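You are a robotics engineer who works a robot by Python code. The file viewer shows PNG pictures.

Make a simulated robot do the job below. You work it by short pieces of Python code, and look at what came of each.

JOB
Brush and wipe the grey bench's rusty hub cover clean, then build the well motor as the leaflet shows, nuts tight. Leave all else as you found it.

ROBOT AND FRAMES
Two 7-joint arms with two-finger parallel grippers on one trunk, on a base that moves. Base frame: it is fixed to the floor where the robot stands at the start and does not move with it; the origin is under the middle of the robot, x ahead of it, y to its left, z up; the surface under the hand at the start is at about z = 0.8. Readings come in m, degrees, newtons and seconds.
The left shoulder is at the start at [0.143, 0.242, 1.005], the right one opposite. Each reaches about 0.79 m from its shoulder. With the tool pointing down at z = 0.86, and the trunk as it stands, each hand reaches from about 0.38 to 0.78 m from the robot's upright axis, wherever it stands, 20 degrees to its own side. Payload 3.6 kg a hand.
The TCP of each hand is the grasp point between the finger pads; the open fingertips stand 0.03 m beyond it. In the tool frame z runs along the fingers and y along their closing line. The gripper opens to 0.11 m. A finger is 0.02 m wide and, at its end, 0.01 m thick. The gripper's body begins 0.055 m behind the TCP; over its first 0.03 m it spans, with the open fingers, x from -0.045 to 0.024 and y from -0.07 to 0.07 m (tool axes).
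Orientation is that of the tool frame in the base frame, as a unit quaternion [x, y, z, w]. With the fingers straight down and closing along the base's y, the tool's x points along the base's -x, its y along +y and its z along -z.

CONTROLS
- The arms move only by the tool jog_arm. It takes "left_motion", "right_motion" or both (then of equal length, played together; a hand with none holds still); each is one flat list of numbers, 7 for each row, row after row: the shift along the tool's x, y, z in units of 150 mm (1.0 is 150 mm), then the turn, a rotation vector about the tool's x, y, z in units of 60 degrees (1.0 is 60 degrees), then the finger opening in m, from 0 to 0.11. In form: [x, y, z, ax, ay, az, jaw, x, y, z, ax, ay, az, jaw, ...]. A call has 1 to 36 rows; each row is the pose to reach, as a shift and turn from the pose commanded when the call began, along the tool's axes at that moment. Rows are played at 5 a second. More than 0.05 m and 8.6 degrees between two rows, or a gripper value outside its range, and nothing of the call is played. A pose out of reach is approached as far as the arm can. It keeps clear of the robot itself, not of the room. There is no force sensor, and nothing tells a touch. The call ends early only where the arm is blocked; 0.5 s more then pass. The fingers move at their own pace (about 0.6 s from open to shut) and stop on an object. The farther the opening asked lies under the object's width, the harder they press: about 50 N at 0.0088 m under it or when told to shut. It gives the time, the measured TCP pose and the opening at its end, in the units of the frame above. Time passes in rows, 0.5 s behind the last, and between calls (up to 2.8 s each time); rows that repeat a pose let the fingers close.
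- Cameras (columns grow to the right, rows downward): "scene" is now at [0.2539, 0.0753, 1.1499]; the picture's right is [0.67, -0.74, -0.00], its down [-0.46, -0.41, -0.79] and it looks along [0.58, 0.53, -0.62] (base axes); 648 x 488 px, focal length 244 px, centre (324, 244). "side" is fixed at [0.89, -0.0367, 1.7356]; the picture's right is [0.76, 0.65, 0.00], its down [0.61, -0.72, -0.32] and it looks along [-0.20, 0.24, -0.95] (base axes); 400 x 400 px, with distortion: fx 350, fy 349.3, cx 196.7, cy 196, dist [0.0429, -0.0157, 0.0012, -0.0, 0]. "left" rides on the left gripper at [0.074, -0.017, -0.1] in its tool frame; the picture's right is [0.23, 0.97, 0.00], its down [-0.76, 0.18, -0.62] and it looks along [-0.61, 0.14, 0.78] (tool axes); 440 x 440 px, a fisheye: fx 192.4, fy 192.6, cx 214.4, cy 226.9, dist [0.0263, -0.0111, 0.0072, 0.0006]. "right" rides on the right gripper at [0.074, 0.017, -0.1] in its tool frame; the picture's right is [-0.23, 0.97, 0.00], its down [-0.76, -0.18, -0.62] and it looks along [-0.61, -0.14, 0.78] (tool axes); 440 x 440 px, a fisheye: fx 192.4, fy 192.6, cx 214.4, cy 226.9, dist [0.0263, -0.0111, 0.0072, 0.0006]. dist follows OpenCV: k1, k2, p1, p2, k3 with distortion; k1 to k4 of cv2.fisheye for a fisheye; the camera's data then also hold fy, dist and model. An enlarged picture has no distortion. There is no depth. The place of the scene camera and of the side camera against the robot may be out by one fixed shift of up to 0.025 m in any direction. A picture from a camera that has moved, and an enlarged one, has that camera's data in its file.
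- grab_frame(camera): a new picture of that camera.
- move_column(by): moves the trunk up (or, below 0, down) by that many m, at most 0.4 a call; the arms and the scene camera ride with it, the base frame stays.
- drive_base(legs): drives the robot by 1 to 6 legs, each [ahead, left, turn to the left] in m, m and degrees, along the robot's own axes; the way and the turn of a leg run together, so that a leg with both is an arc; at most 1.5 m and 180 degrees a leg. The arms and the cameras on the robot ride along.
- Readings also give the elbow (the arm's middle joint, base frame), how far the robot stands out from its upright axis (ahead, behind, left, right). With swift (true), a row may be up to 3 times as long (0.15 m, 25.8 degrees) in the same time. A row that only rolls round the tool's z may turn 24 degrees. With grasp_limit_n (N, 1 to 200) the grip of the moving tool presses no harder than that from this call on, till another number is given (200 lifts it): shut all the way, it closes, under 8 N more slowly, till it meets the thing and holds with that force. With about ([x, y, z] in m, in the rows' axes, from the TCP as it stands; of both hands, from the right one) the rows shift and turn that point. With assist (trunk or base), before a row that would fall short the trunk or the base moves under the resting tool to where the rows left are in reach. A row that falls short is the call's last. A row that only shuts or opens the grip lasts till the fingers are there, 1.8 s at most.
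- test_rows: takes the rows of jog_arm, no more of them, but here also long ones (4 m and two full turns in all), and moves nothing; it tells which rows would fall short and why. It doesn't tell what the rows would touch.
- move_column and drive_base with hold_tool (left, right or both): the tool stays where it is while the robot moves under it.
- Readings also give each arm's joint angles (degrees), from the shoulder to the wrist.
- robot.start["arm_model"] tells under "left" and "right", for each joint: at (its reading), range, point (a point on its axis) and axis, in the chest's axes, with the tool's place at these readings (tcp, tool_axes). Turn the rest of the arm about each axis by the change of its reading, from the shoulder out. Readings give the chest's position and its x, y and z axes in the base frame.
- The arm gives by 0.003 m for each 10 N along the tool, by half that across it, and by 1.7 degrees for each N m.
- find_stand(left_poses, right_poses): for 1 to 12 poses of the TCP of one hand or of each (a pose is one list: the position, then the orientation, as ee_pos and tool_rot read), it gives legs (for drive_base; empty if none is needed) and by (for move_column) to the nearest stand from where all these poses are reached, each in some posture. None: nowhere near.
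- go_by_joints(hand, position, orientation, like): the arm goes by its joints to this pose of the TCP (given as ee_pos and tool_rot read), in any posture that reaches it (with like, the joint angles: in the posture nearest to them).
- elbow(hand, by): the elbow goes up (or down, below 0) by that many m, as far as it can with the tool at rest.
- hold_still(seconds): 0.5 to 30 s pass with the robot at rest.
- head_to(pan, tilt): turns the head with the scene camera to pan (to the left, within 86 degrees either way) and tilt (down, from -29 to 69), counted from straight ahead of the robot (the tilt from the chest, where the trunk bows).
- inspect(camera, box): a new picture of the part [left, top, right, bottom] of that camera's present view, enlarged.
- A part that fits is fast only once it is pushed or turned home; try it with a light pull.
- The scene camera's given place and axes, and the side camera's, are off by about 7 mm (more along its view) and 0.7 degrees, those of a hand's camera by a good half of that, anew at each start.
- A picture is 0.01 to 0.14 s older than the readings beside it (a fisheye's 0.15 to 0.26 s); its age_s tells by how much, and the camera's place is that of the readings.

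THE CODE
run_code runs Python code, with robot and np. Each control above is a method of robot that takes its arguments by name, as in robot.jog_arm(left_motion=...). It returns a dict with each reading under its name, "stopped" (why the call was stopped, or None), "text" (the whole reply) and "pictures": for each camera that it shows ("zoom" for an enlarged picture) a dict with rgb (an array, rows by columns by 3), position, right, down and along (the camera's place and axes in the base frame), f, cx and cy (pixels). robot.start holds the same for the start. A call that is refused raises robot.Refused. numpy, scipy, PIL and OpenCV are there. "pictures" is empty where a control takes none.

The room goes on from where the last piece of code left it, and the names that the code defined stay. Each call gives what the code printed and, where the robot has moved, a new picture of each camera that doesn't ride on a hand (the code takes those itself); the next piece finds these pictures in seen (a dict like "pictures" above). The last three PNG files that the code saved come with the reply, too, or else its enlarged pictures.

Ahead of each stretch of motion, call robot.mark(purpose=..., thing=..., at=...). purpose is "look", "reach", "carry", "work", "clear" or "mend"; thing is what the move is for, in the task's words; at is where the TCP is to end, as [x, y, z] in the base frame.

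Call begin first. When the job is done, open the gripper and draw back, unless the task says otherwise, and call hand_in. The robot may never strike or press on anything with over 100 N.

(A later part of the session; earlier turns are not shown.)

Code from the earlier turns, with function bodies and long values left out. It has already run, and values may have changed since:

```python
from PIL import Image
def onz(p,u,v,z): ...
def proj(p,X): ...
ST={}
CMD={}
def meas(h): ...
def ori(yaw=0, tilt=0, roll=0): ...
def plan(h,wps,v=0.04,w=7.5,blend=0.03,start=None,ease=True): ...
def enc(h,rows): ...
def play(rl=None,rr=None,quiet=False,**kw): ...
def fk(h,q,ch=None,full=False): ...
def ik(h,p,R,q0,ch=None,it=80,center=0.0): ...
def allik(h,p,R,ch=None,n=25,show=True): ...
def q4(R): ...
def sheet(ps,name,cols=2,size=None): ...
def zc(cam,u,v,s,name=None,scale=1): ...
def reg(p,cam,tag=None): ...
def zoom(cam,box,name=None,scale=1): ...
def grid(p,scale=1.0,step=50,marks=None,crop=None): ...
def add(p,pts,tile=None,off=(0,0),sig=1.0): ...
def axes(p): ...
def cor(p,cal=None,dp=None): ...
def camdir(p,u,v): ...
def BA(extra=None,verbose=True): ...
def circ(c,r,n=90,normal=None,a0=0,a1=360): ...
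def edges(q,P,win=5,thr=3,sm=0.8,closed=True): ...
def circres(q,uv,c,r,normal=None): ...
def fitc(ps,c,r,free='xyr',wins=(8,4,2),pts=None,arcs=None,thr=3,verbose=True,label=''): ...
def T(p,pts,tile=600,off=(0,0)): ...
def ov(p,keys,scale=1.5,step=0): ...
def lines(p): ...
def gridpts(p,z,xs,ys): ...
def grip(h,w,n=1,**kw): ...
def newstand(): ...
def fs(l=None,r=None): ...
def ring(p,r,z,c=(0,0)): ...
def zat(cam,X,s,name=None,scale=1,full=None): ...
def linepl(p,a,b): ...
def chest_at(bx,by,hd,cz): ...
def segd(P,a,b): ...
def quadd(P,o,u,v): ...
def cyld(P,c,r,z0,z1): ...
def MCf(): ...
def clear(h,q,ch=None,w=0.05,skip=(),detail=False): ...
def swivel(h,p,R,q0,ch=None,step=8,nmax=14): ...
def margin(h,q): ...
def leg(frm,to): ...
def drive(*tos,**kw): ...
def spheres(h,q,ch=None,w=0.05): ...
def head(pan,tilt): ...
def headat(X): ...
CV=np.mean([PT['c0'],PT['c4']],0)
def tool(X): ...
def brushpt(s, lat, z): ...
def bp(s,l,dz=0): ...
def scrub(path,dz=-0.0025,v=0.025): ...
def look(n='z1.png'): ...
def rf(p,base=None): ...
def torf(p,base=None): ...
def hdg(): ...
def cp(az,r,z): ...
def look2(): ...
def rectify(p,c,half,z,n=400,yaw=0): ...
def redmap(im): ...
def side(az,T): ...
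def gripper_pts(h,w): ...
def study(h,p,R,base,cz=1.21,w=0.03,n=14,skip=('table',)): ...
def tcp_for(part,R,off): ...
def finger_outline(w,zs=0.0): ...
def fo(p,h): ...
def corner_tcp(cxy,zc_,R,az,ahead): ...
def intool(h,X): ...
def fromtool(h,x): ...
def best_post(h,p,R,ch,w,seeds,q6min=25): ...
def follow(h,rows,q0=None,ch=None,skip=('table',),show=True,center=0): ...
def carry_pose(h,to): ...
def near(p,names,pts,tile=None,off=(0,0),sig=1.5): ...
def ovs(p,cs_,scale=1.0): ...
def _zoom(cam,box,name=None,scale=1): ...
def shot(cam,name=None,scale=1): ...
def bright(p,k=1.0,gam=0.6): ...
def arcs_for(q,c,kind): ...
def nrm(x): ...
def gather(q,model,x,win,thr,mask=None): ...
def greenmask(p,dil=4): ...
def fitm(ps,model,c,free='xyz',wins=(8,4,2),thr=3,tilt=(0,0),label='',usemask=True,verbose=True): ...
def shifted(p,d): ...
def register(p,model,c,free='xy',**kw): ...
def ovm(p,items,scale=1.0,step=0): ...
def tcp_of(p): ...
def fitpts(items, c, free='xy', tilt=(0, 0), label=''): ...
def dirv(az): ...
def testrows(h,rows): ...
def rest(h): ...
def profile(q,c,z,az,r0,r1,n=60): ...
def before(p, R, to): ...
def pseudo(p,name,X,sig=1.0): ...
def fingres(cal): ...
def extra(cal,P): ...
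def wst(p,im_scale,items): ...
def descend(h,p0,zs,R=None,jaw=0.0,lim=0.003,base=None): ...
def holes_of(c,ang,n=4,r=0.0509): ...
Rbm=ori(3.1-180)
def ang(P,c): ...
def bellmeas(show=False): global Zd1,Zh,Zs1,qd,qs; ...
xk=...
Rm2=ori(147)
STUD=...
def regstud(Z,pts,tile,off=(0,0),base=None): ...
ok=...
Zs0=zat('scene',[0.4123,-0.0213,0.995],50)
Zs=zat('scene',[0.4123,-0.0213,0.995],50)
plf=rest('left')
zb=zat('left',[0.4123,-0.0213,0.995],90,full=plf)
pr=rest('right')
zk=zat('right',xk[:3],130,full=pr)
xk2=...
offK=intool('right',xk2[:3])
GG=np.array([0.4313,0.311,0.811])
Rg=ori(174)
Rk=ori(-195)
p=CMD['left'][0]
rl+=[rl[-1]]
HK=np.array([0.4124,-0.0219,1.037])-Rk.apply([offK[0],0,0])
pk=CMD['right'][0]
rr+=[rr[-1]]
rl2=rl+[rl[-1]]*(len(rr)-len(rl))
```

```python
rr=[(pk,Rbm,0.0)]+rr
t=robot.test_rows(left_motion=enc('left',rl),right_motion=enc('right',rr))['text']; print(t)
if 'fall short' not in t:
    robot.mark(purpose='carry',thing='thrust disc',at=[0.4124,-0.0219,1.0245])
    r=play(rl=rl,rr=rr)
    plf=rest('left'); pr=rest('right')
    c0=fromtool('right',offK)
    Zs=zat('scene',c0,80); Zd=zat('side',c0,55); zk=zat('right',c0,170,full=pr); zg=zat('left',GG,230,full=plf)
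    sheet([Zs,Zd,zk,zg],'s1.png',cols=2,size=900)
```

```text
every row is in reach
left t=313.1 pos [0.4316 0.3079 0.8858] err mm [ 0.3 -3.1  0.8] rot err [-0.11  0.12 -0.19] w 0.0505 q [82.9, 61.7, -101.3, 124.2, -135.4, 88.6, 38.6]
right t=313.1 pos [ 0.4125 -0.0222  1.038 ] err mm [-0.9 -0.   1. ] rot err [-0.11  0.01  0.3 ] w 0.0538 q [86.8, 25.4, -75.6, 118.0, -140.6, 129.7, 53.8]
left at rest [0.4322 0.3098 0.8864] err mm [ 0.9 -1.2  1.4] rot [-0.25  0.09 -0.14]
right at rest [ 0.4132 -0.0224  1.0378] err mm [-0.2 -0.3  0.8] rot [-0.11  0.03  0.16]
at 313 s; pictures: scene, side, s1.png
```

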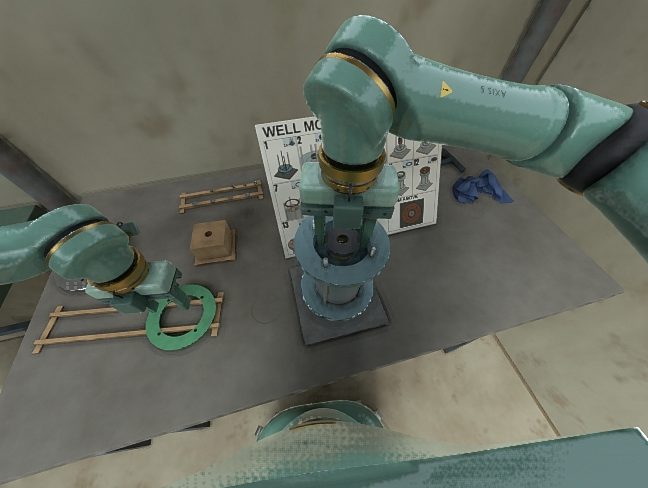

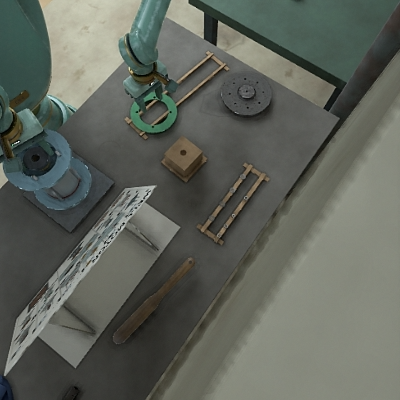

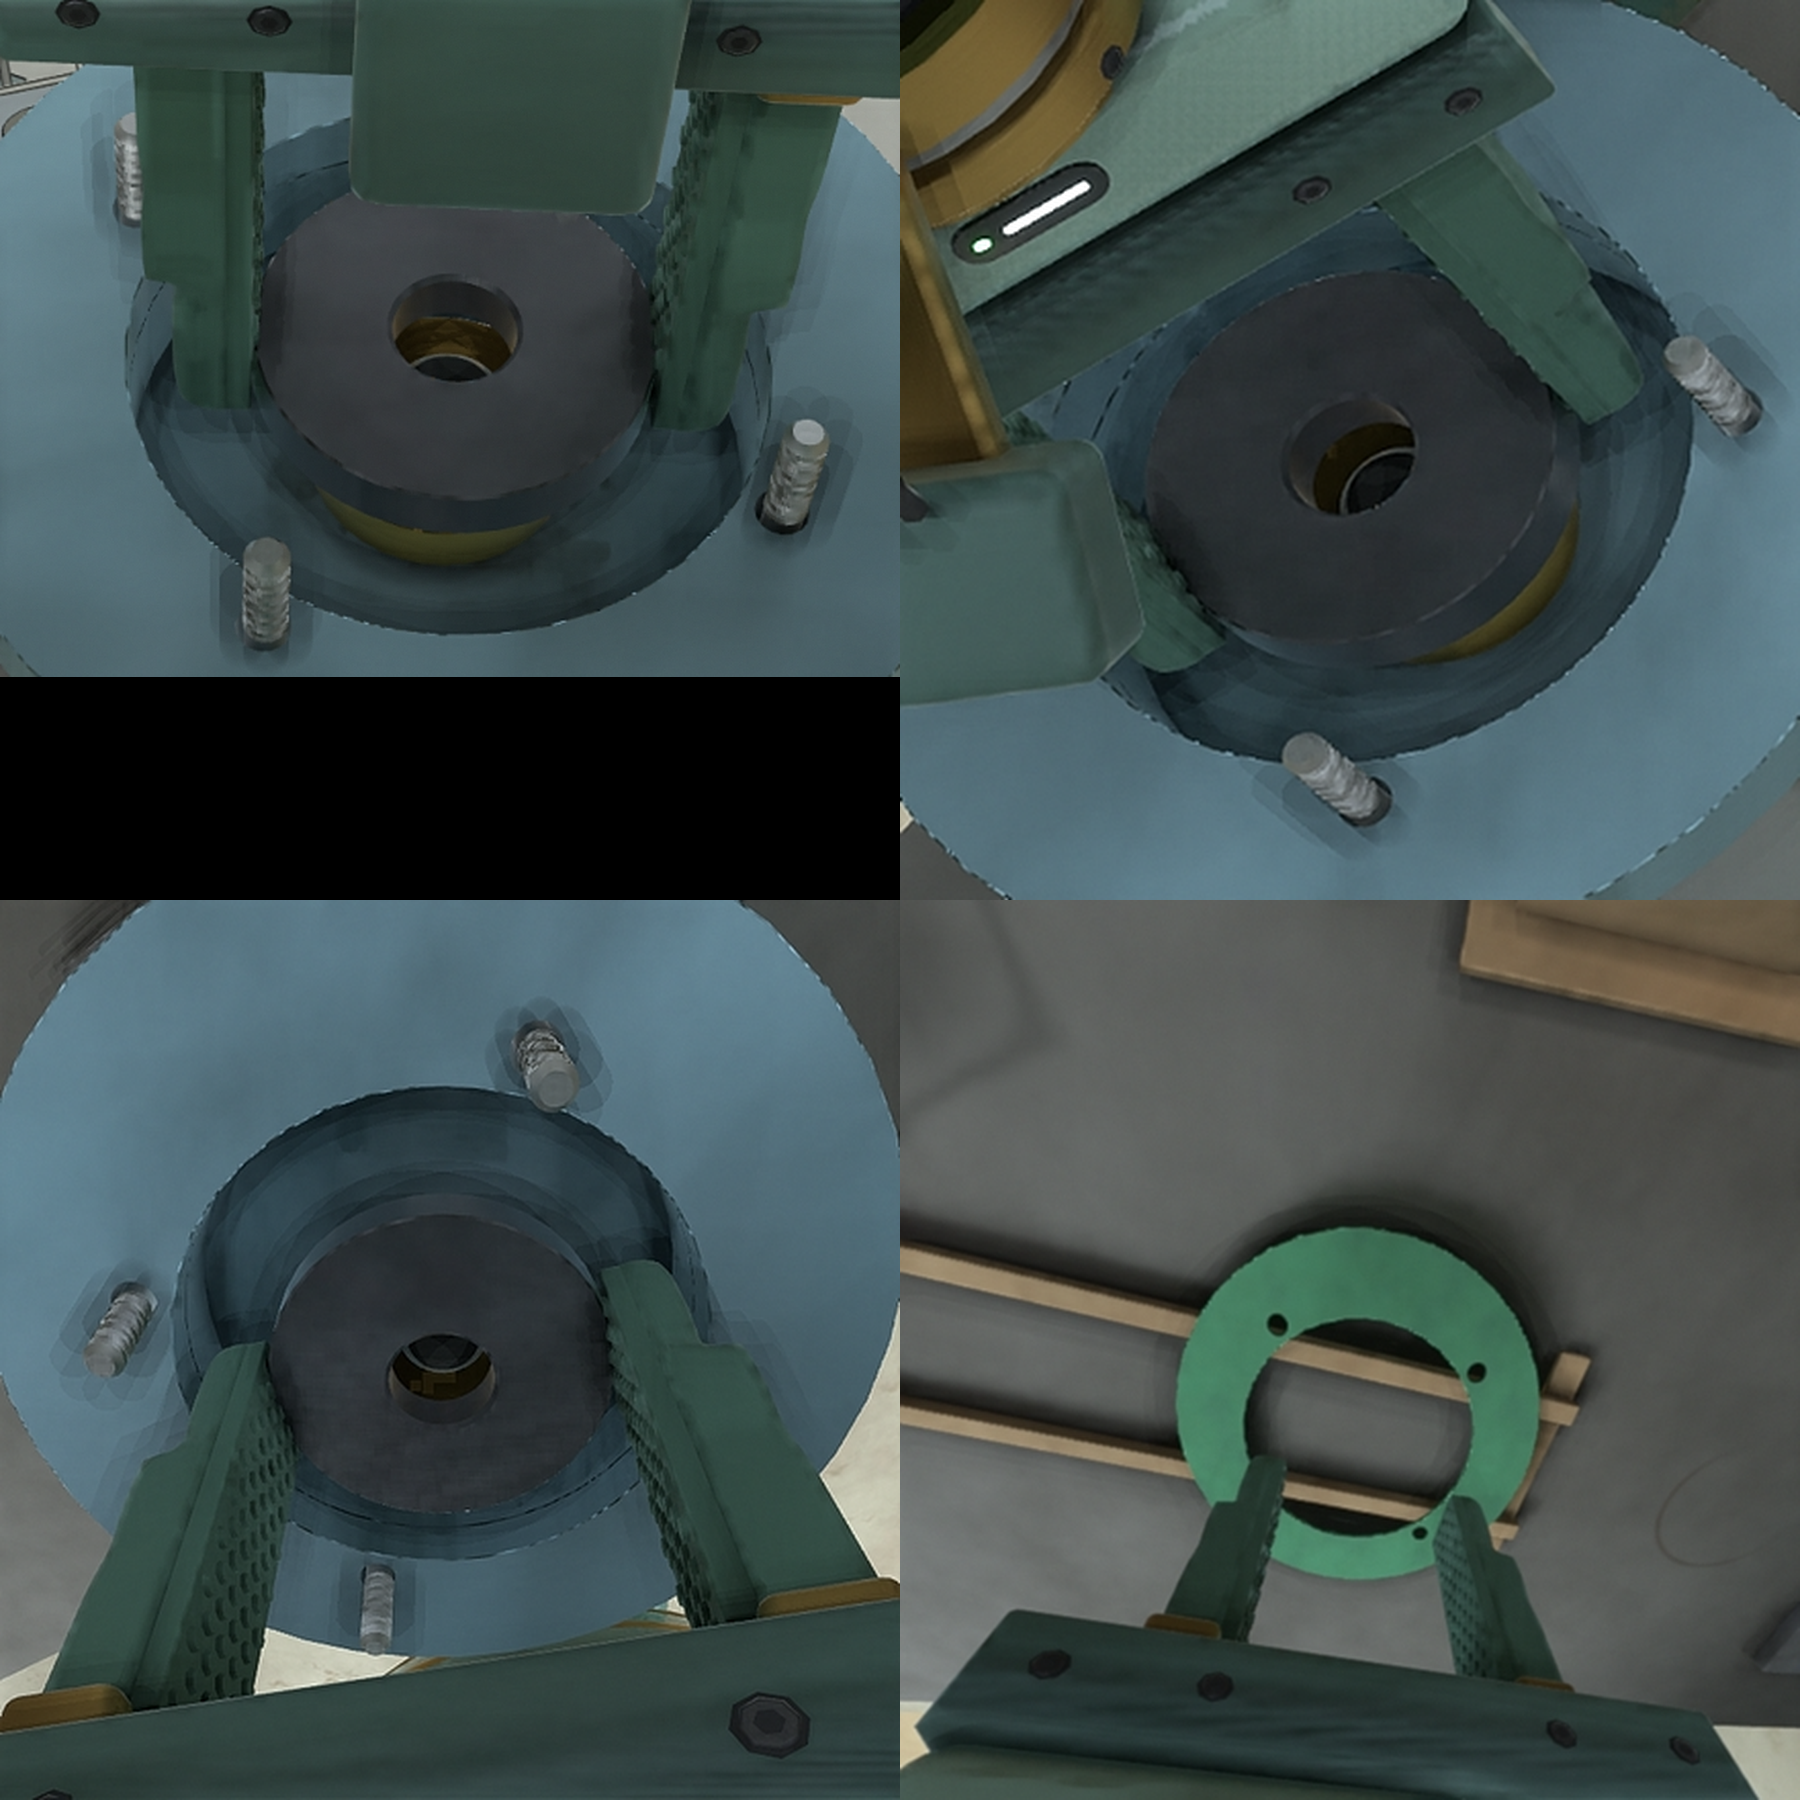

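```python
qs=regstud(Zs,{'NL':(267,552),'NR':(808,432)},900); qd=regstud(Zd,{'FR':(1303,753),'FL':(1684,355)},900,(900,0))
xk3=fitpts([(qs,0,0.0093,T(Zs,[(387,327),(524,329),(455,273),(455,382)],900)),(qs,0,0.0278,T(Zs,[(447,499),(305,445),(600,450),(290,245),(625,250)],900)),
 (qd,0,0.0093,T(Zd,[(1281,460),(1419,445),(1362,392),(1340,516)],900,(900,0))),(qd,0,0.0278,T(Zd,[(1146,490),(1320,640),(1490,575),(1350,272),(1205,345)],900,(900,0)))],c0,'xyz',label='disc ext')
print(intool('right',xk3[:3]))
zg=zat('left',GG,120,full=plf)
GASM=[(0,0.07,'all'),(0,0.045,'all')]
xg=fitm([zg],GASM,GG,'xyz',usemask=False,label='gasket')
im=ovm(zg,[(GASM,xg,'red')],scale=1000/440); Image.fromarray(np.asarray(im)).save('z1.png')
print(xg[:3]-meas('left')[0]); print(proj(cor(zg),holes_of(xg[:3],-6))*1000/440)
```

```text
reg scene [-0.73  0.56  0.  ] [array([ 0.13, -0.05]), array([-0.13,  0.05])]
reg side [-0.7   0.45  0.  ] [array([-0.02, -0.06]), array([0.02, 0.06])]
disc ext [ 0.4129 -0.022   1.0165] [0. 0.] res [-0.1 -1.5 -1.6  1.4 -0.7 -3.2  2.3  4.3 -1.9  0.3 -0.6 -0.4  0.8  1.3  1.7 -0.8 -0.1  0.3]
[-0.0003 -0.0004  0.0213]
gasket c [0.4314 0.3116 0.8089]  n [[64, 111]] med 0.32 inl 0.95
[-0.0008  0.0019 -0.0774]
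[[269.4623 200.8849]
 [218.1534 711.6907]
 [676.7707 796.788 ]
 [838.8532 337.3925]]
at 313 s; pictures: z1.png
```

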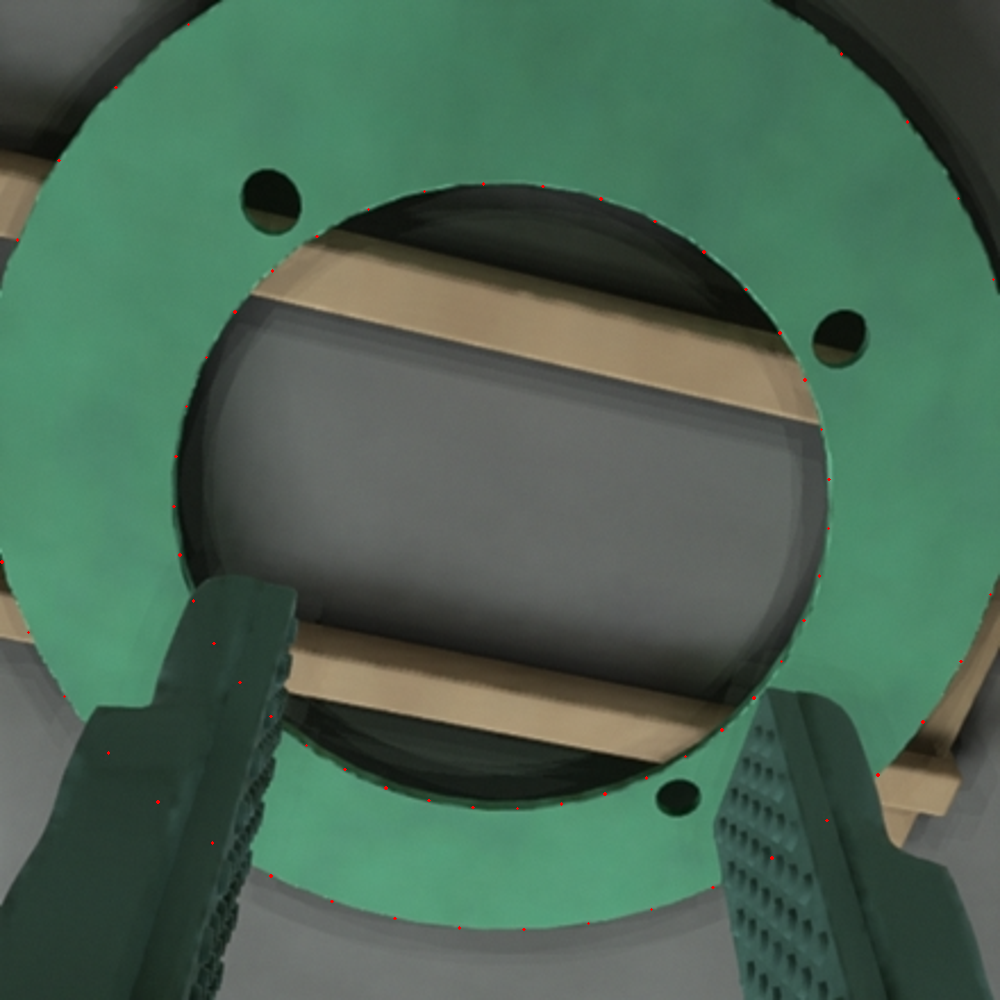

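```python
p=CMD['right'][0]+[-0.0004,0.0002,0]
pg=CMD['left'][0]+[-0.0008,0.0019,0]
r=play(rl=[(pg+[0,0,z],Rg,0.052) for z in (-0.01,-0.026,-0.04)],rr=[(p+[0,0,z],Rk,0.0) for z in (-0.002,-0.006,-0.0105)])
e=meas('right')[0][2]-CMD['right'][0][2]
if e<0.003:
    r=play(rl=[(pg+[0,0,z],Rg,0.056) for z in (-0.047,-0.051,-0.051,-0.051)],rr=[(p+[0,0,z],Rk,0.0) for z in (-0.0135,-0.016,-0.018,-0.018)])
plf=rest('left'); pr=rest('right')
c0=fromtool('right',offK)
Zs=zat('scene',c0,80); Zd=zat('side',c0,55); zk=zat('right',c0,170,full=pr); zg=zat('left',GG,200,full=plf)
sheet([Zs,Zd,zk,zg],'s1.png',cols=2,size=900)
xg=fitm([zg],GASM,GG,'xyz',usemask=False,label='gasket'); print(intool('left',xg[:3]))
```

```text
left t=314.1 pos [0.4296 0.3138 0.8449] err mm [-0.9  0.9 -0.1] rot err [-0.1   0.23 -0.07] w 0.0528 q [77.4, 60.2, -102.3, 120.1, -138.3, 83.2, 40.3]
right t=314.1 pos [ 0.4127 -0.0234  1.0284] err mm [-0.3 -1.4  1.9] rot err [-0.1   0.13  0.3 ] w 0.0538 q [85.6, 25.7, -76.3, 118.3, -141.4, 128.7, 54.2]
left t=315.0 pos [0.431  0.312  0.8337] err mm [ 0.5 -0.9 -0.3] rot err [-0.1   0.23 -0.07] w 0.0553 q [76.0, 59.4, -102.5, 118.8, -138.9, 81.9, 40.8]
right t=315.0 pos [ 0.4119 -0.0226  1.0244] err mm [-1.1 -0.6  5.4] rot err [-0.24 -0.08  0.3 ] w 0.0538 q [85.3, 25.6, -76.6, 118.2, -141.7, 128.3, 54.4]
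left at rest [0.4297 0.3128 0.8362] err mm [-0.8 -0.1  2.2] rot [-0.09  0.07  0.01]
right at rest [ 0.4126 -0.0243  1.0238] err mm [-0.3 -2.3  4.8] rot [-0.13 -0.1   0.26]
gasket c [0.4305 0.3107 0.8115]  n [[104, 104]] med 0.27 inl 0.93
[0.0011 0.0019 0.0247]
at 315 s; pictures: scene, side, s1.png
```

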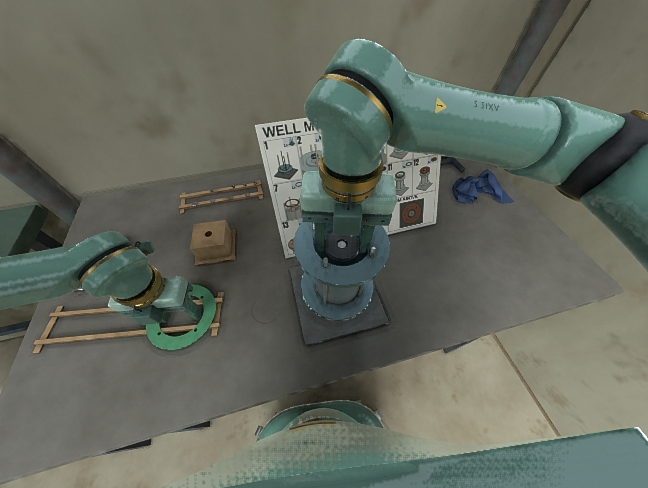

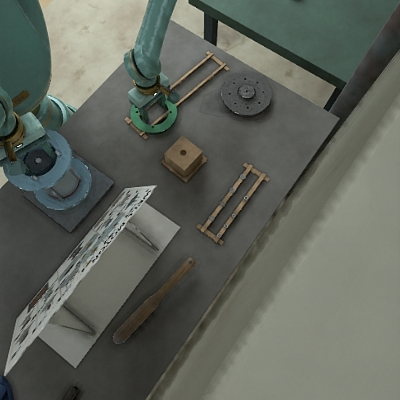

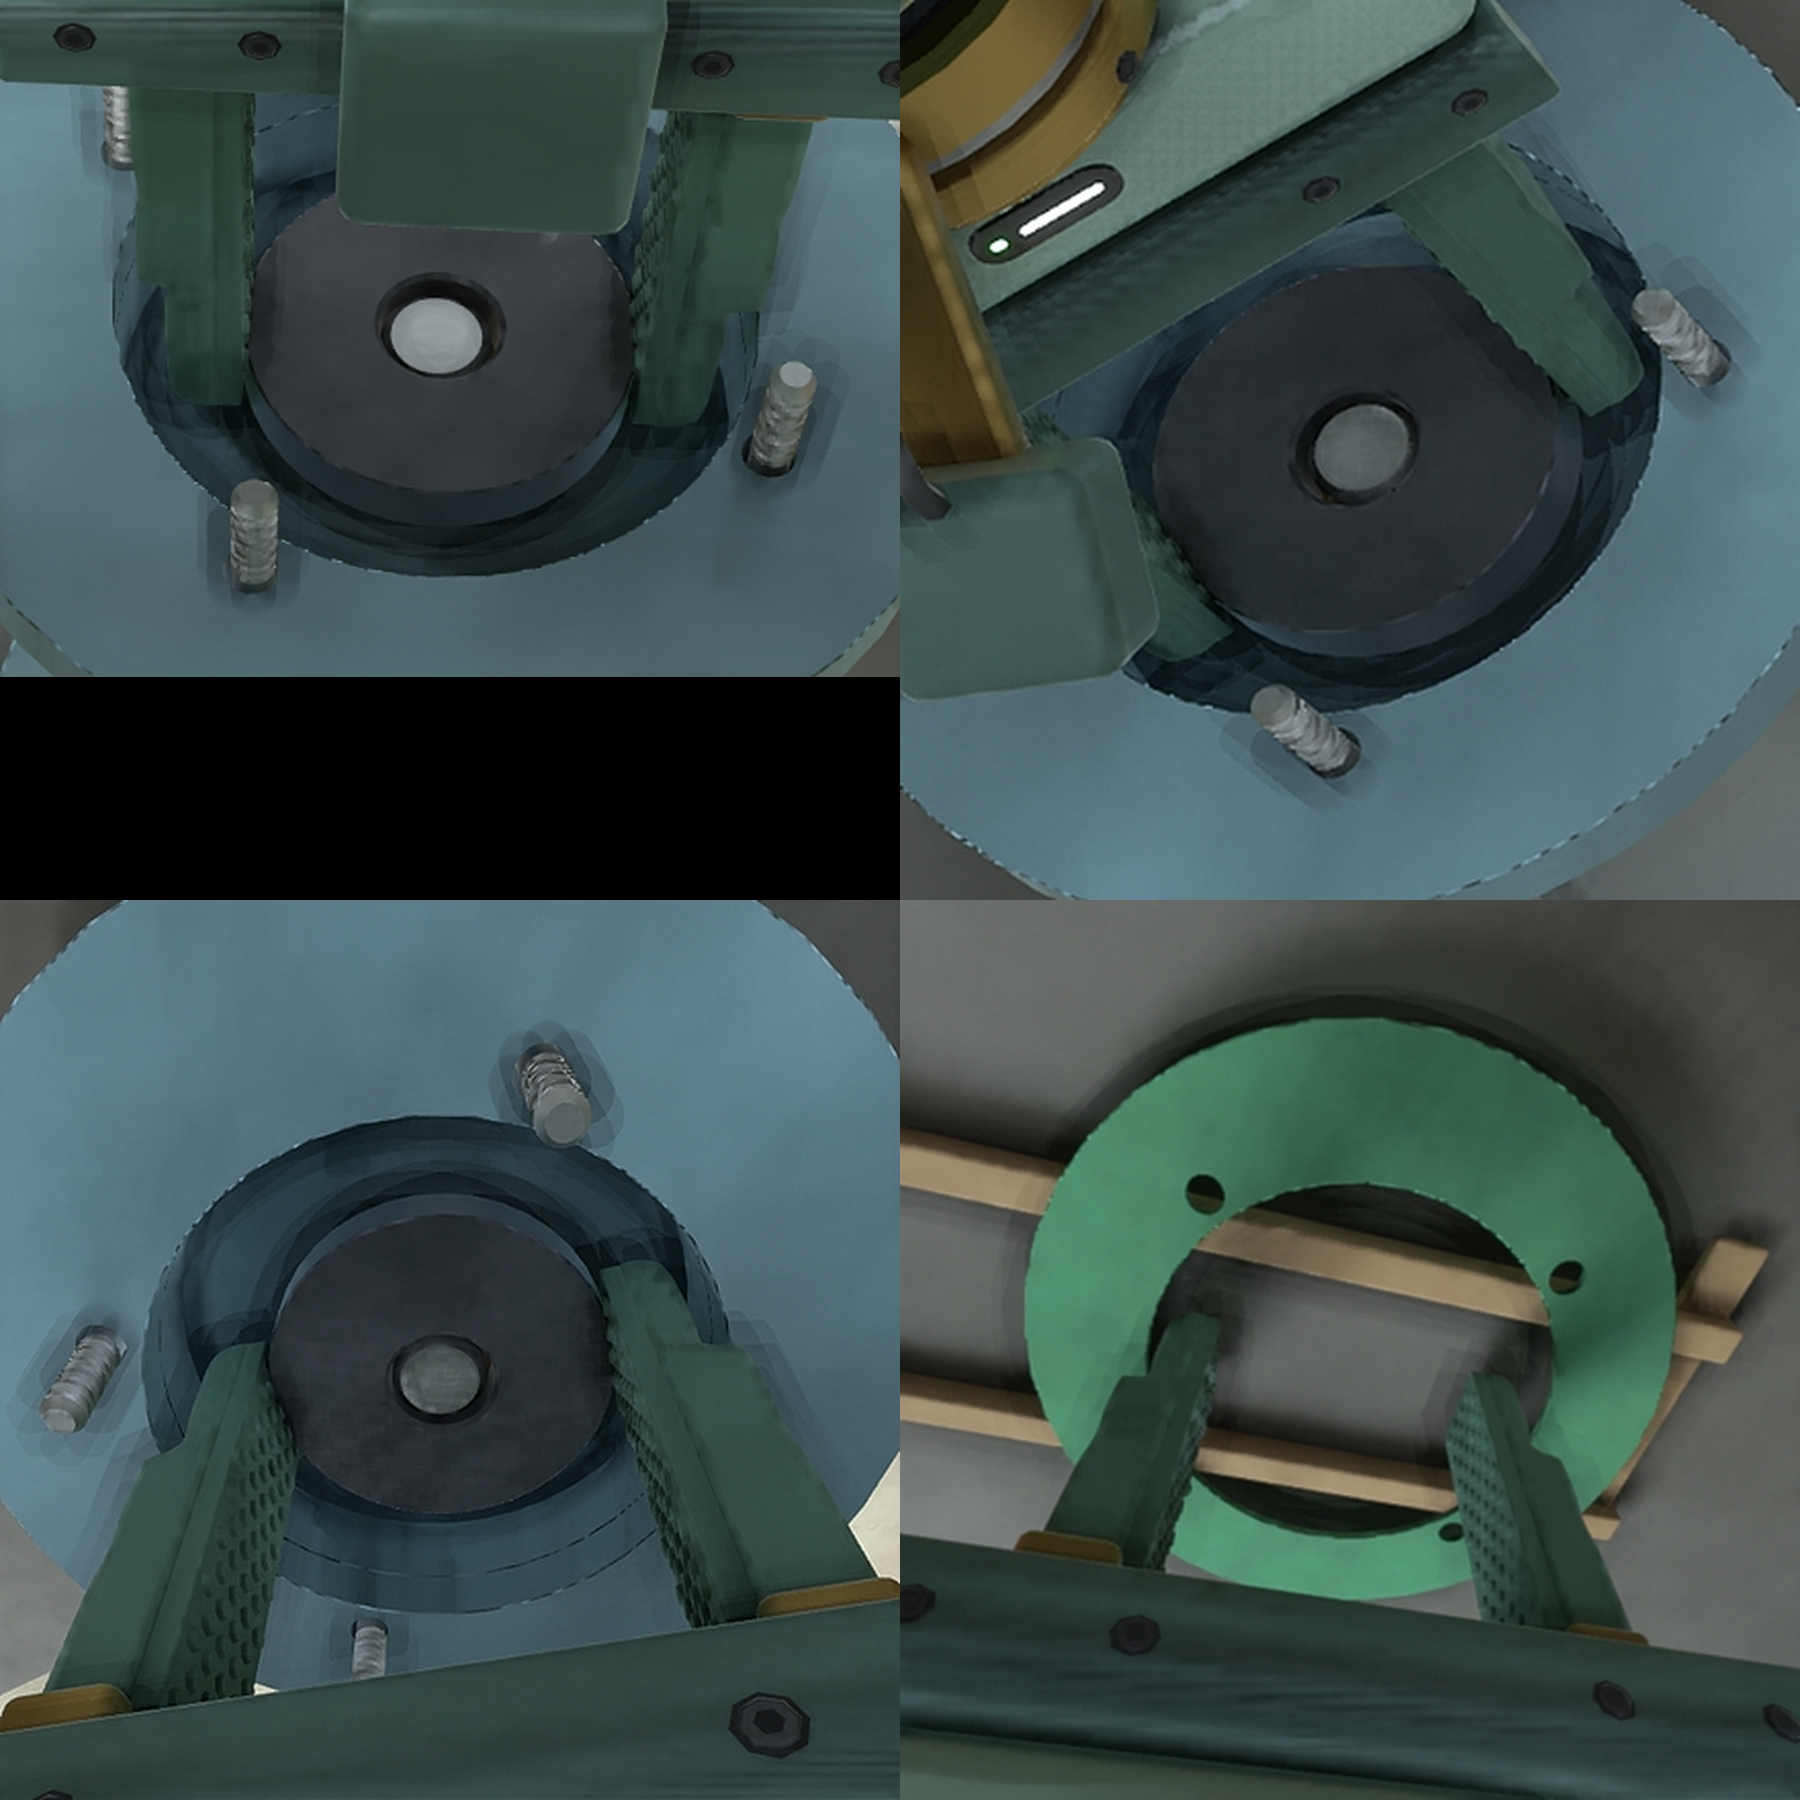

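```python
p=CMD['right'][0]+[0,0,0.0045]
pg=CMD['left'][0]+[0.0008,-0.002,0]
robot.mark(purpose='reach',thing='green gasket',at=[float(v) for v in pg])
r=play(rl=[(pg,Rg,0.061),(pg,Rg,0.065),(pg,Rg,0.0725),(pg,Rg,0.0725)],rr=[(p,Rk,0.05),(p,Rk,0.061),(p,Rk,0.061),(p+[0,0,0.004],Rk,0.061)])
print(ST['left_gripper_width'])
WR=np.array([0.40,-0.30,1.06])
p=CMD['right'][0]
rr=plan('right',[(p+[0,0,0.055],Rk,0.061),(WR,ori(-177),0.061)],blend=0.03)
Rgm=ori(183)
HG=np.array([0.4123,-0.0214,1.0303+0.006+0.002+0.0247])
rl=plan('left',[(pg+[0,0,0.05],Rg,0.0725),(np.array([0.42,0.17,1.075]),ori(180),0.0725),(HG+[0,0.03,0.012],Rgm,0.0725),(HG,Rgm,0.0725)],v=0.035,blend=0.04)
rl+=[rl[-1]]
follow('left',rl); follow('right',rr); print(len(rl),len(rr))
rr2=rr+[rr[-1]]*(len(rl)-len(rr))
t=robot.test_rows(left_motion=enc('left',rl),right_motion=enc('right',rr2))['text']; print(t)
plf=rest('left'); zg=zat('left',GG,200,full=plf,name='z1.png'); xg=fitm([zg],GASM,GG,'xyzab',usemask=False,label='gasket'); print(intool('left',xg[:3]))
```

```text
left t=316.5 pos [0.4302 0.3101 0.8341] err mm [-1.1 -0.8  0.1] rot err [-0.22  0.24 -0.07] w 0.0706 q [76.0, 59.0, -102.4, 118.6, -138.8, 82.1, 40.9]
right t=316.5 pos [ 0.4126 -0.0231  1.0284] err mm [-0.4 -1.1  0.9] rot err [ 0.33 -0.16  0.3 ] w 0.0611 q [85.5, 25.8, -76.1, 118.5, -141.4, 128.3, 54.6]
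0.0706
end q [ 101.    1.  -86.   96. -123.  115.   65.] min margin 15 max err 0.0000 {'studs': (0.023, 0.177), 'stator': (0.055, 0.227), 'bell': (0.021, 0.193)}
end q [  92.   75.  -76.  121. -128.  122.   -3.] min margin 18 max err 0.0000 {'studs': (0.012, 0.154), 'stator': (0.04, 0.204), 'bell': (0.006, 0.164)}
16 10
every row is in reach
left at rest [0.4306 0.3113 0.836 ] err mm [-0.7  0.4  2. ] rot [-0.16  0.21  0.14]
gasket c [0.4303 0.3114 0.8124] tilt deg [-0.13  0.1 ] n [[97, 104]] med 0.24 inl 0.95
[-0.0003 -0.0002  0.0236]
at 316 s; pictures: scene, side, z1.png
```

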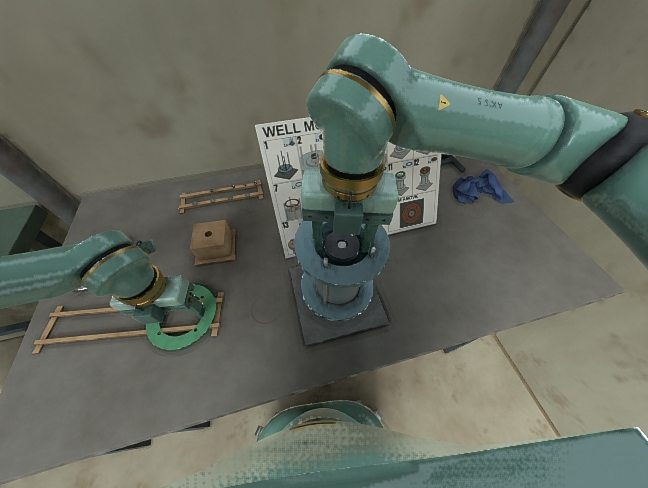

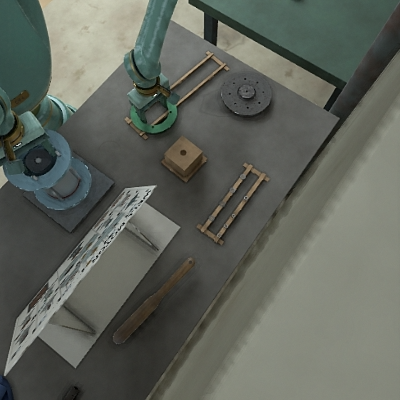

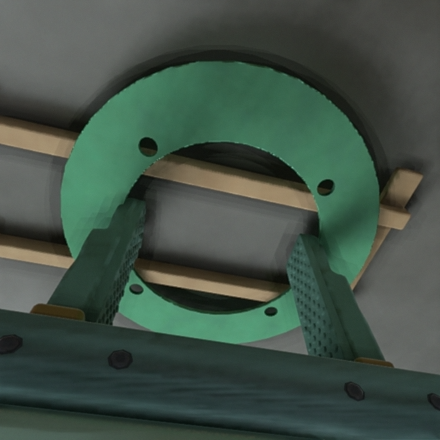

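```python
robot.mark(purpose='carry',thing='green gasket',at=[0.4123,-0.0214,1.038])
J=0.075
r=play(rl=[(pg+[0,0,z],Rg,J) for z in (0.002,0.01,0.025)],rr=rr[:3])
if ST['left_gripper_width']<0.0735:
    rl=plan('left',[(pg+[0,0,0.06],Rg,J),(np.array([0.42,0.17,1.075]),ori(180),J),(HG+[0,0.03,0.012],Rgm,J),(HG,Rgm,J)],v=0.035,blend=0.04); rl+=[rl[-1]]
    r=play(rl=rl,rr=rr[3:])
    plf=rest('left')
    c0=fromtool('left',[0,0,0.024])
    Zs=zat('scene',c0,115); Zd=zat('side',c0,80); zg=zat('left',c0,200,full=plf)
    pr=rest('right'); zr=zat('right',c0,80,full=pr)
    sheet([Zs,Zd,zg,zr],'s1.png',cols=2,size=900)
```

```text
left t=317.6 pos [0.4318 0.3098 0.8602] err mm [ 0.5 -1.1  1.2] rot err [-0.1   0.23 -0.07] w 0.0716 q [78.6, 60.4, -101.4, 121.0, -137.4, 85.2, 39.5]
right t=317.6 pos [ 0.4106 -0.0642  1.0796] err mm [-0.5 -2.7  0.3] rot err [ 0.19 -0.37  0.04] w 0.0611 q [91.0, 32.7, -71.8, 121.0, -136.0, 133.0, 46.3]
left t=321.2 pos [ 0.4123 -0.0231  1.0619] err mm [ 0.  -1.7 -1.1] rot err [-0.23  0.11 -0.02] w 0.0716 q [100.9, 1.4, -86.8, 96.1, -122.9, 113.3, 65.6]
right t=321.2 pos [ 0.3992 -0.2989  1.0614] err mm [-0.8  1.1  1.4] rot err [ 0.01 -0.23  0.09] w 0.0611 q [90.8, 74.4, -75.4, 121.7, -128.7, 121.3, -2.6]
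left at rest [ 0.4137 -0.0223  1.0628] err mm [ 1.4 -0.9 -0.2] rot [-0.27  0.29 -0.05]
right at rest [ 0.3998 -0.2986  1.061 ] err mm [-0.2  1.4  1. ] rot [ 0.13 -0.24 -0.04]
at 321 s; pictures: scene, side, s1.png
```

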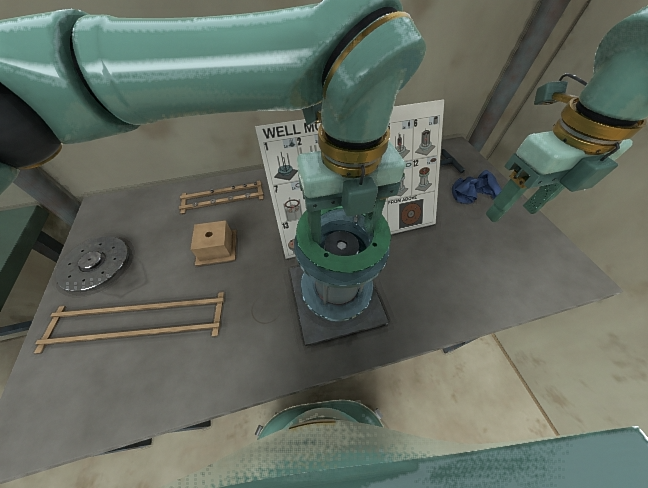

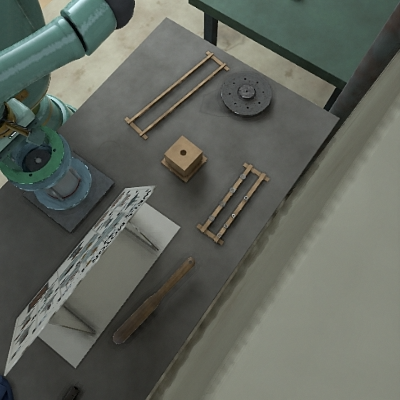

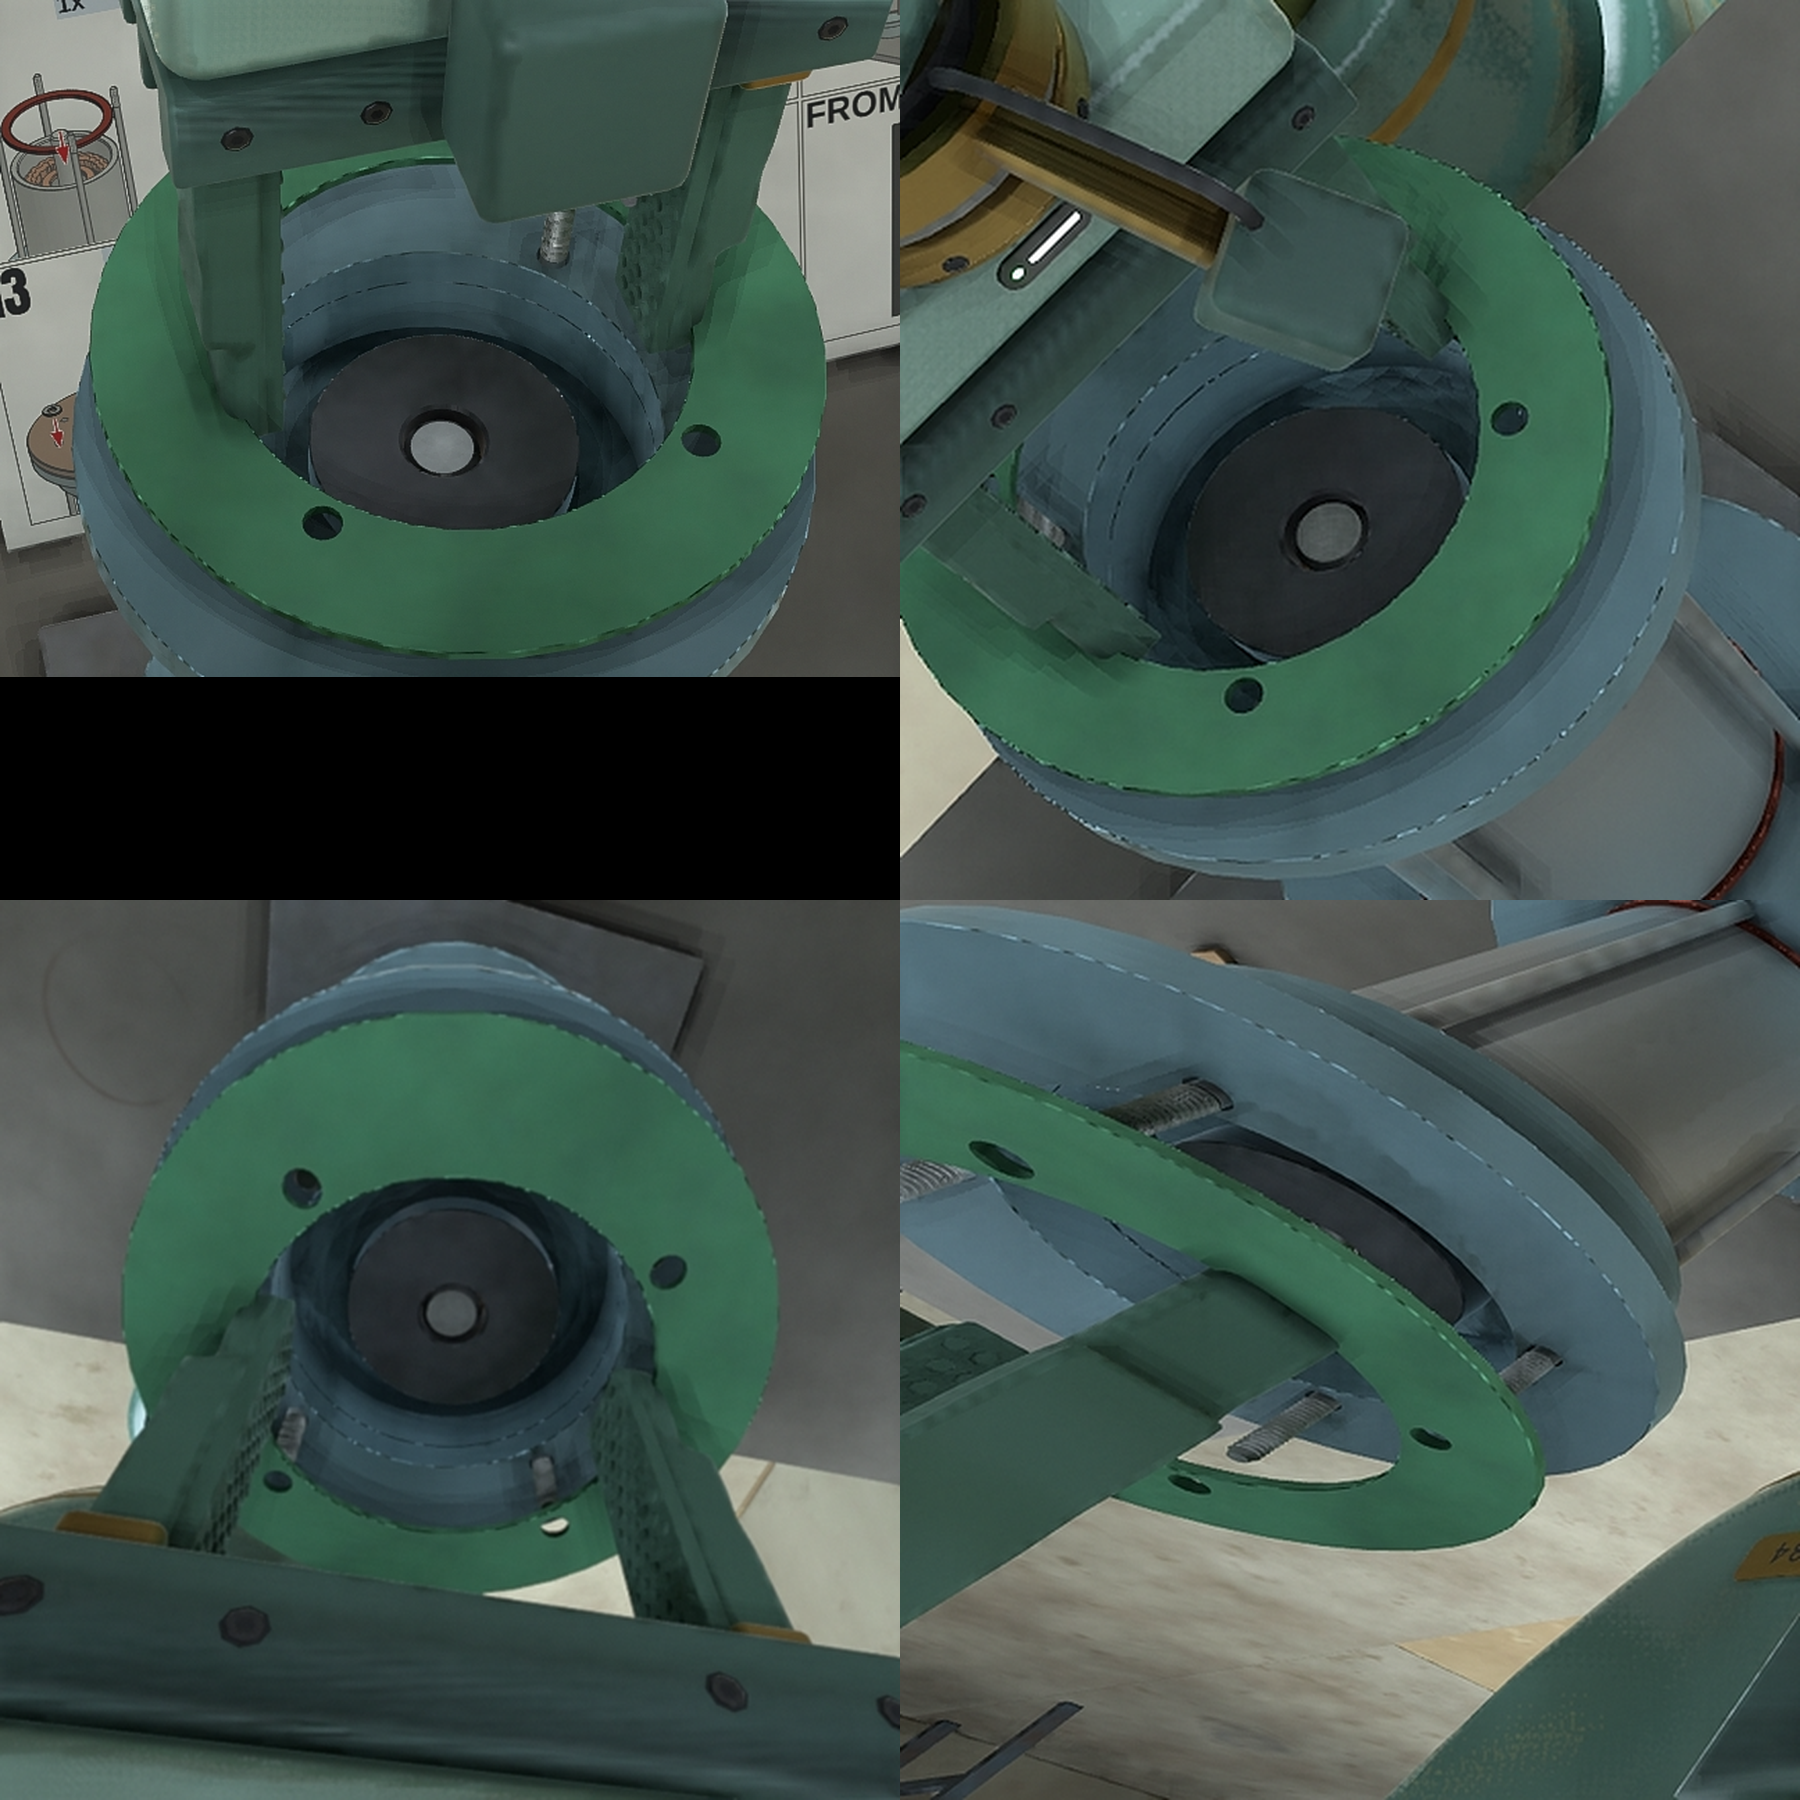

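```python
RS=np.array([-0.00078,0.00057,0]); RD=np.array([-0.00062,0.00053,0])
qs=shifted(Zs,RS); qd=shifted(Zd,RD)
print('shaft',onz(qs,*T(Zs,[(442,446)],900)[0],1.002),onz(qd,*T(Zd,[(1329,532)],900,(900,0))[0],1.002))
xe=fitm([qs,qd],[(0,0.07,'far'),(0,0.045,'near')],c0,'xyz',usemask=False,label='gasket ext',wins=(6,3,2))
xh=fitm([zg],GASM,c0,'xyzab',usemask=False,label='gasket hand')
zt=xh[2]
for z_ in (xe[2],):
    hs=np.array([onz(qs,u,v,z_) for u,v in T(Zs,[(322,522),(700,440)],900)]); hd=np.array([onz(qd,u,v,z_) for u,v in T(Zd,[(1510,418),(1243,694)],900,(900,0))])
    print(z_,'NL,NR',(hs-[STUD['NL'],STUD['NR']])[:,:2]*1000,'FL,FR',(hd-[STUD['FL'],STUD['FR']])[:,:2]*1000)
hh=np.array([onz(cor(zg),u,v,zt) for u,v in T(zg,[(301,1187),(668,1271),(278,1481),(555,1525)],900,(0,900))])
print('hand',(hh-[STUD[k] for k in ('FL','FR','NL','NR')])[:,:2]*1000,ang(hh,hh.mean(0)))
print('hand shaft',onz(cor(zg),*T(zg,[(452,1313)],900,(0,900))[0],1.002))
```

```text
shaft [ 0.4125 -0.022   1.002 ] [ 0.4125 -0.0217  1.002 ]
gasket ext c [ 0.413  -0.0224  1.0399]  n [[28, 46], [22, 53]] med 0.51 inl 0.78
gasket hand c [ 0.4133 -0.0223  1.0391] tilt deg [ 0.09 -0.07] n [[101, 106]] med 0.34 inl 0.89
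1.0398854962582453 NL,NR [[ 1.1543 -1.0607]
 [ 1.189  -0.9909]] FL,FR [[ 0.7689 -0.487 ]
 [ 0.5176 -0.5198]]
hand [[ 1.4081 -0.737 ]
 [ 1.2821 -1.0797]
 [ 1.1619 -0.7584]
 [ 1.5568 -0.5924]] [3.0472 2.7686 3.1366 3.1118]
hand shaft [ 0.4132 -0.0225  1.002 ]
at 321 s; pictures: none, as the robot has not moved
```

```python
p=CMD['left'][0]+[-0.0008,0.0006,0]
r=play(rl=[(p+[0,0,z],Rgm,J) for z in (-0.002,-0.006,-0.010,-0.0135,-0.0135)])
plf=rest('left'); c0=fromtool('left',[0,0,0.024])
Zs=zat('scene',c0,115); Zd=zat('side',c0,80); zg=zat('left',c0,200,full=plf)
xh=fitm([zg],GASM,c0,'xyzab',usemask=False,label='gasket hand'); print(intool('left',xh[:3]))
sheet([Zs,Zd,zg],'s1.png',cols=3,size=620)
```

```text
left t=322.2 pos [ 0.4128 -0.0223  1.0481] err mm [ 1.3 -1.5 -1.4] rot err [-0.23  0.11 -0.02] w 0.0716 q [99.3, 1.5, -87.8, 96.7, -124.0, 112.1, 66.5]
left at rest [ 0.4127 -0.023   1.0495] err mm [ 1.2 -2.2  0. ] rot [-0.18  0.19  0.  ]
gasket hand c [ 0.4125 -0.0229  1.0257] tilt deg [-0.16  0.05] n [[102, 103]] med 0.44 inl 0.82
[-0.0001 -0.0002  0.0238]
at 322 s; pictures: scene, side, s1.png
```

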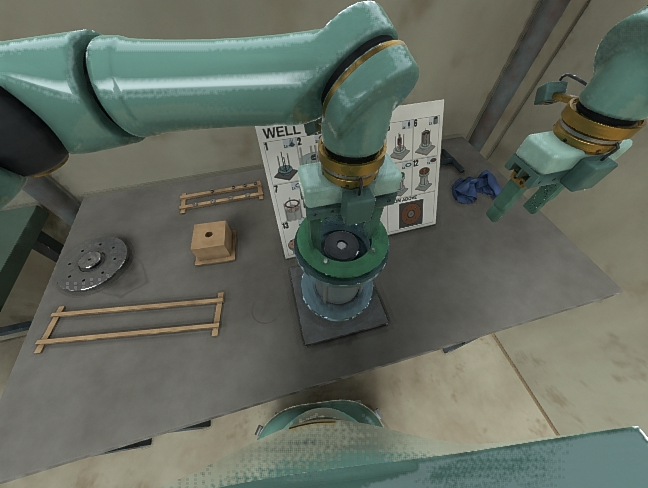

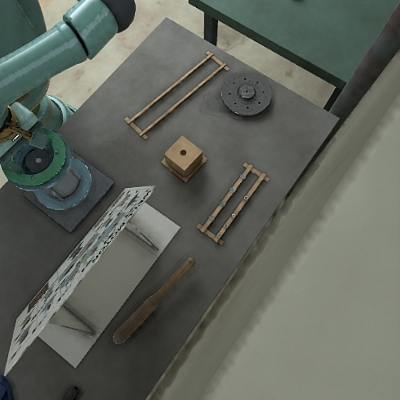

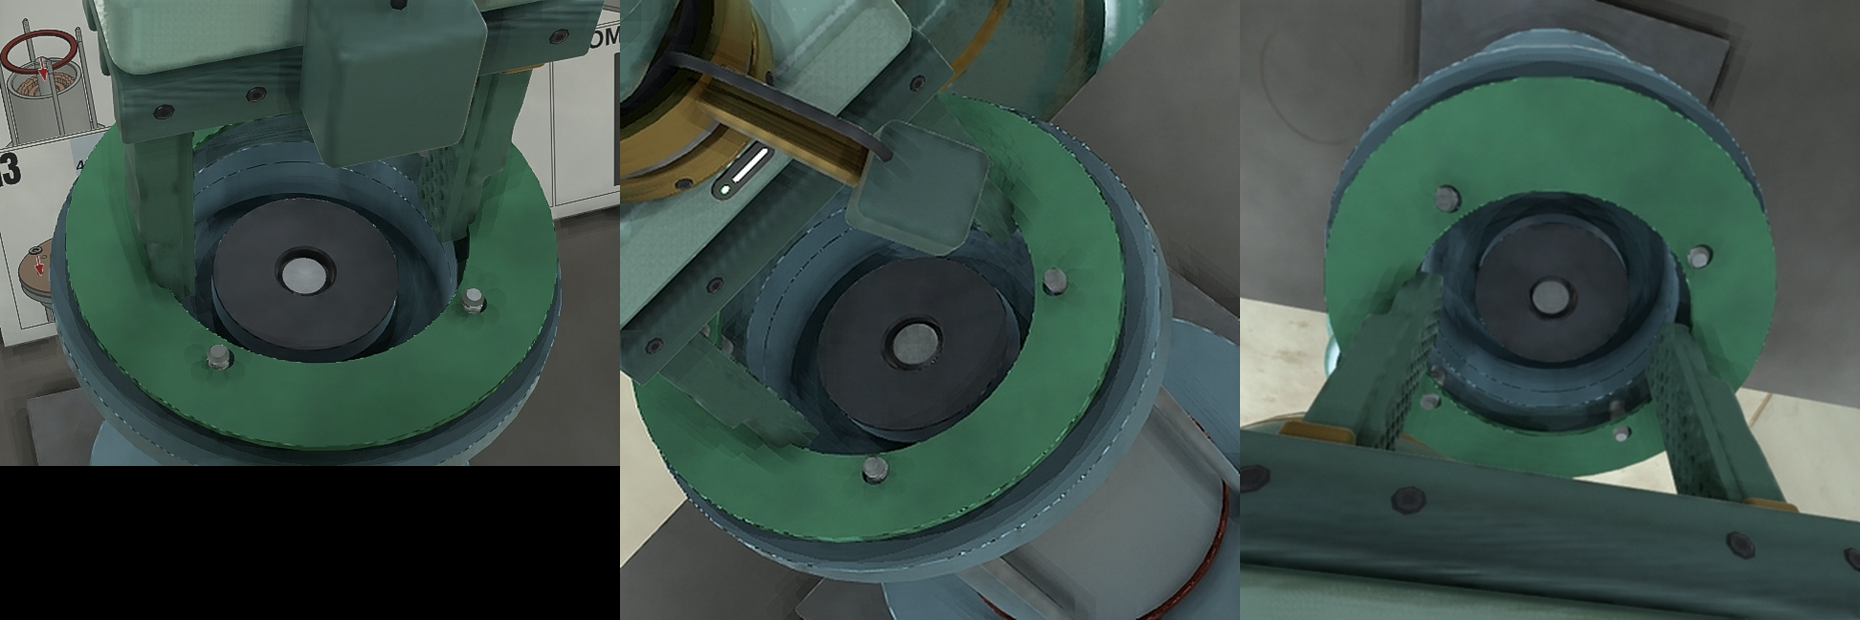

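```python
p=CMD['left'][0]+[0,0.0004,0]
r=play(rl=[(p+[0,0,z],Rgm,J) for z in (-0.004,-0.009,-0.012)])
robot.mark(purpose='clear',thing='green gasket',at=[float(v) for v in p+[0,0,-0.012]])
r=play(rl=[(p+[0,0,-0.012],Rgm,0.06)]*2)
CVc=np.array([CV[0],CV[1],0.8155])
Zs=zat('scene',[0.4123,-0.0214,1.013],115); Zd=zat('side',[0.4123,-0.0214,1.013],80)
Cs=zat('scene',CVc,100); Cd=zat('side',CVc,66)
sheet([Zs,Zd,Cs,Cd],'s1.png',cols=2,size=900)
```

```text
left t=323.2 pos [ 0.4109 -0.0224  1.0418] err mm [-0.6 -2.   4.3] rot err [ 0.   -0.11 -0.14] w 0.0713 q [98.7, 1.5, -88.4, 96.9, -124.6, 111.5, 67.1]
left t=324.0 pos [ 0.4112 -0.0213  1.036 ] err mm [-0.3 -0.9 -1.5] rot err [ 0.12 -0.23 -0.14] w 0.0581 q [98.2, 1.5, -88.8, 97.3, -125.0, 111.1, 67.6]
at 324 s; pictures: scene, side, s1.png
```

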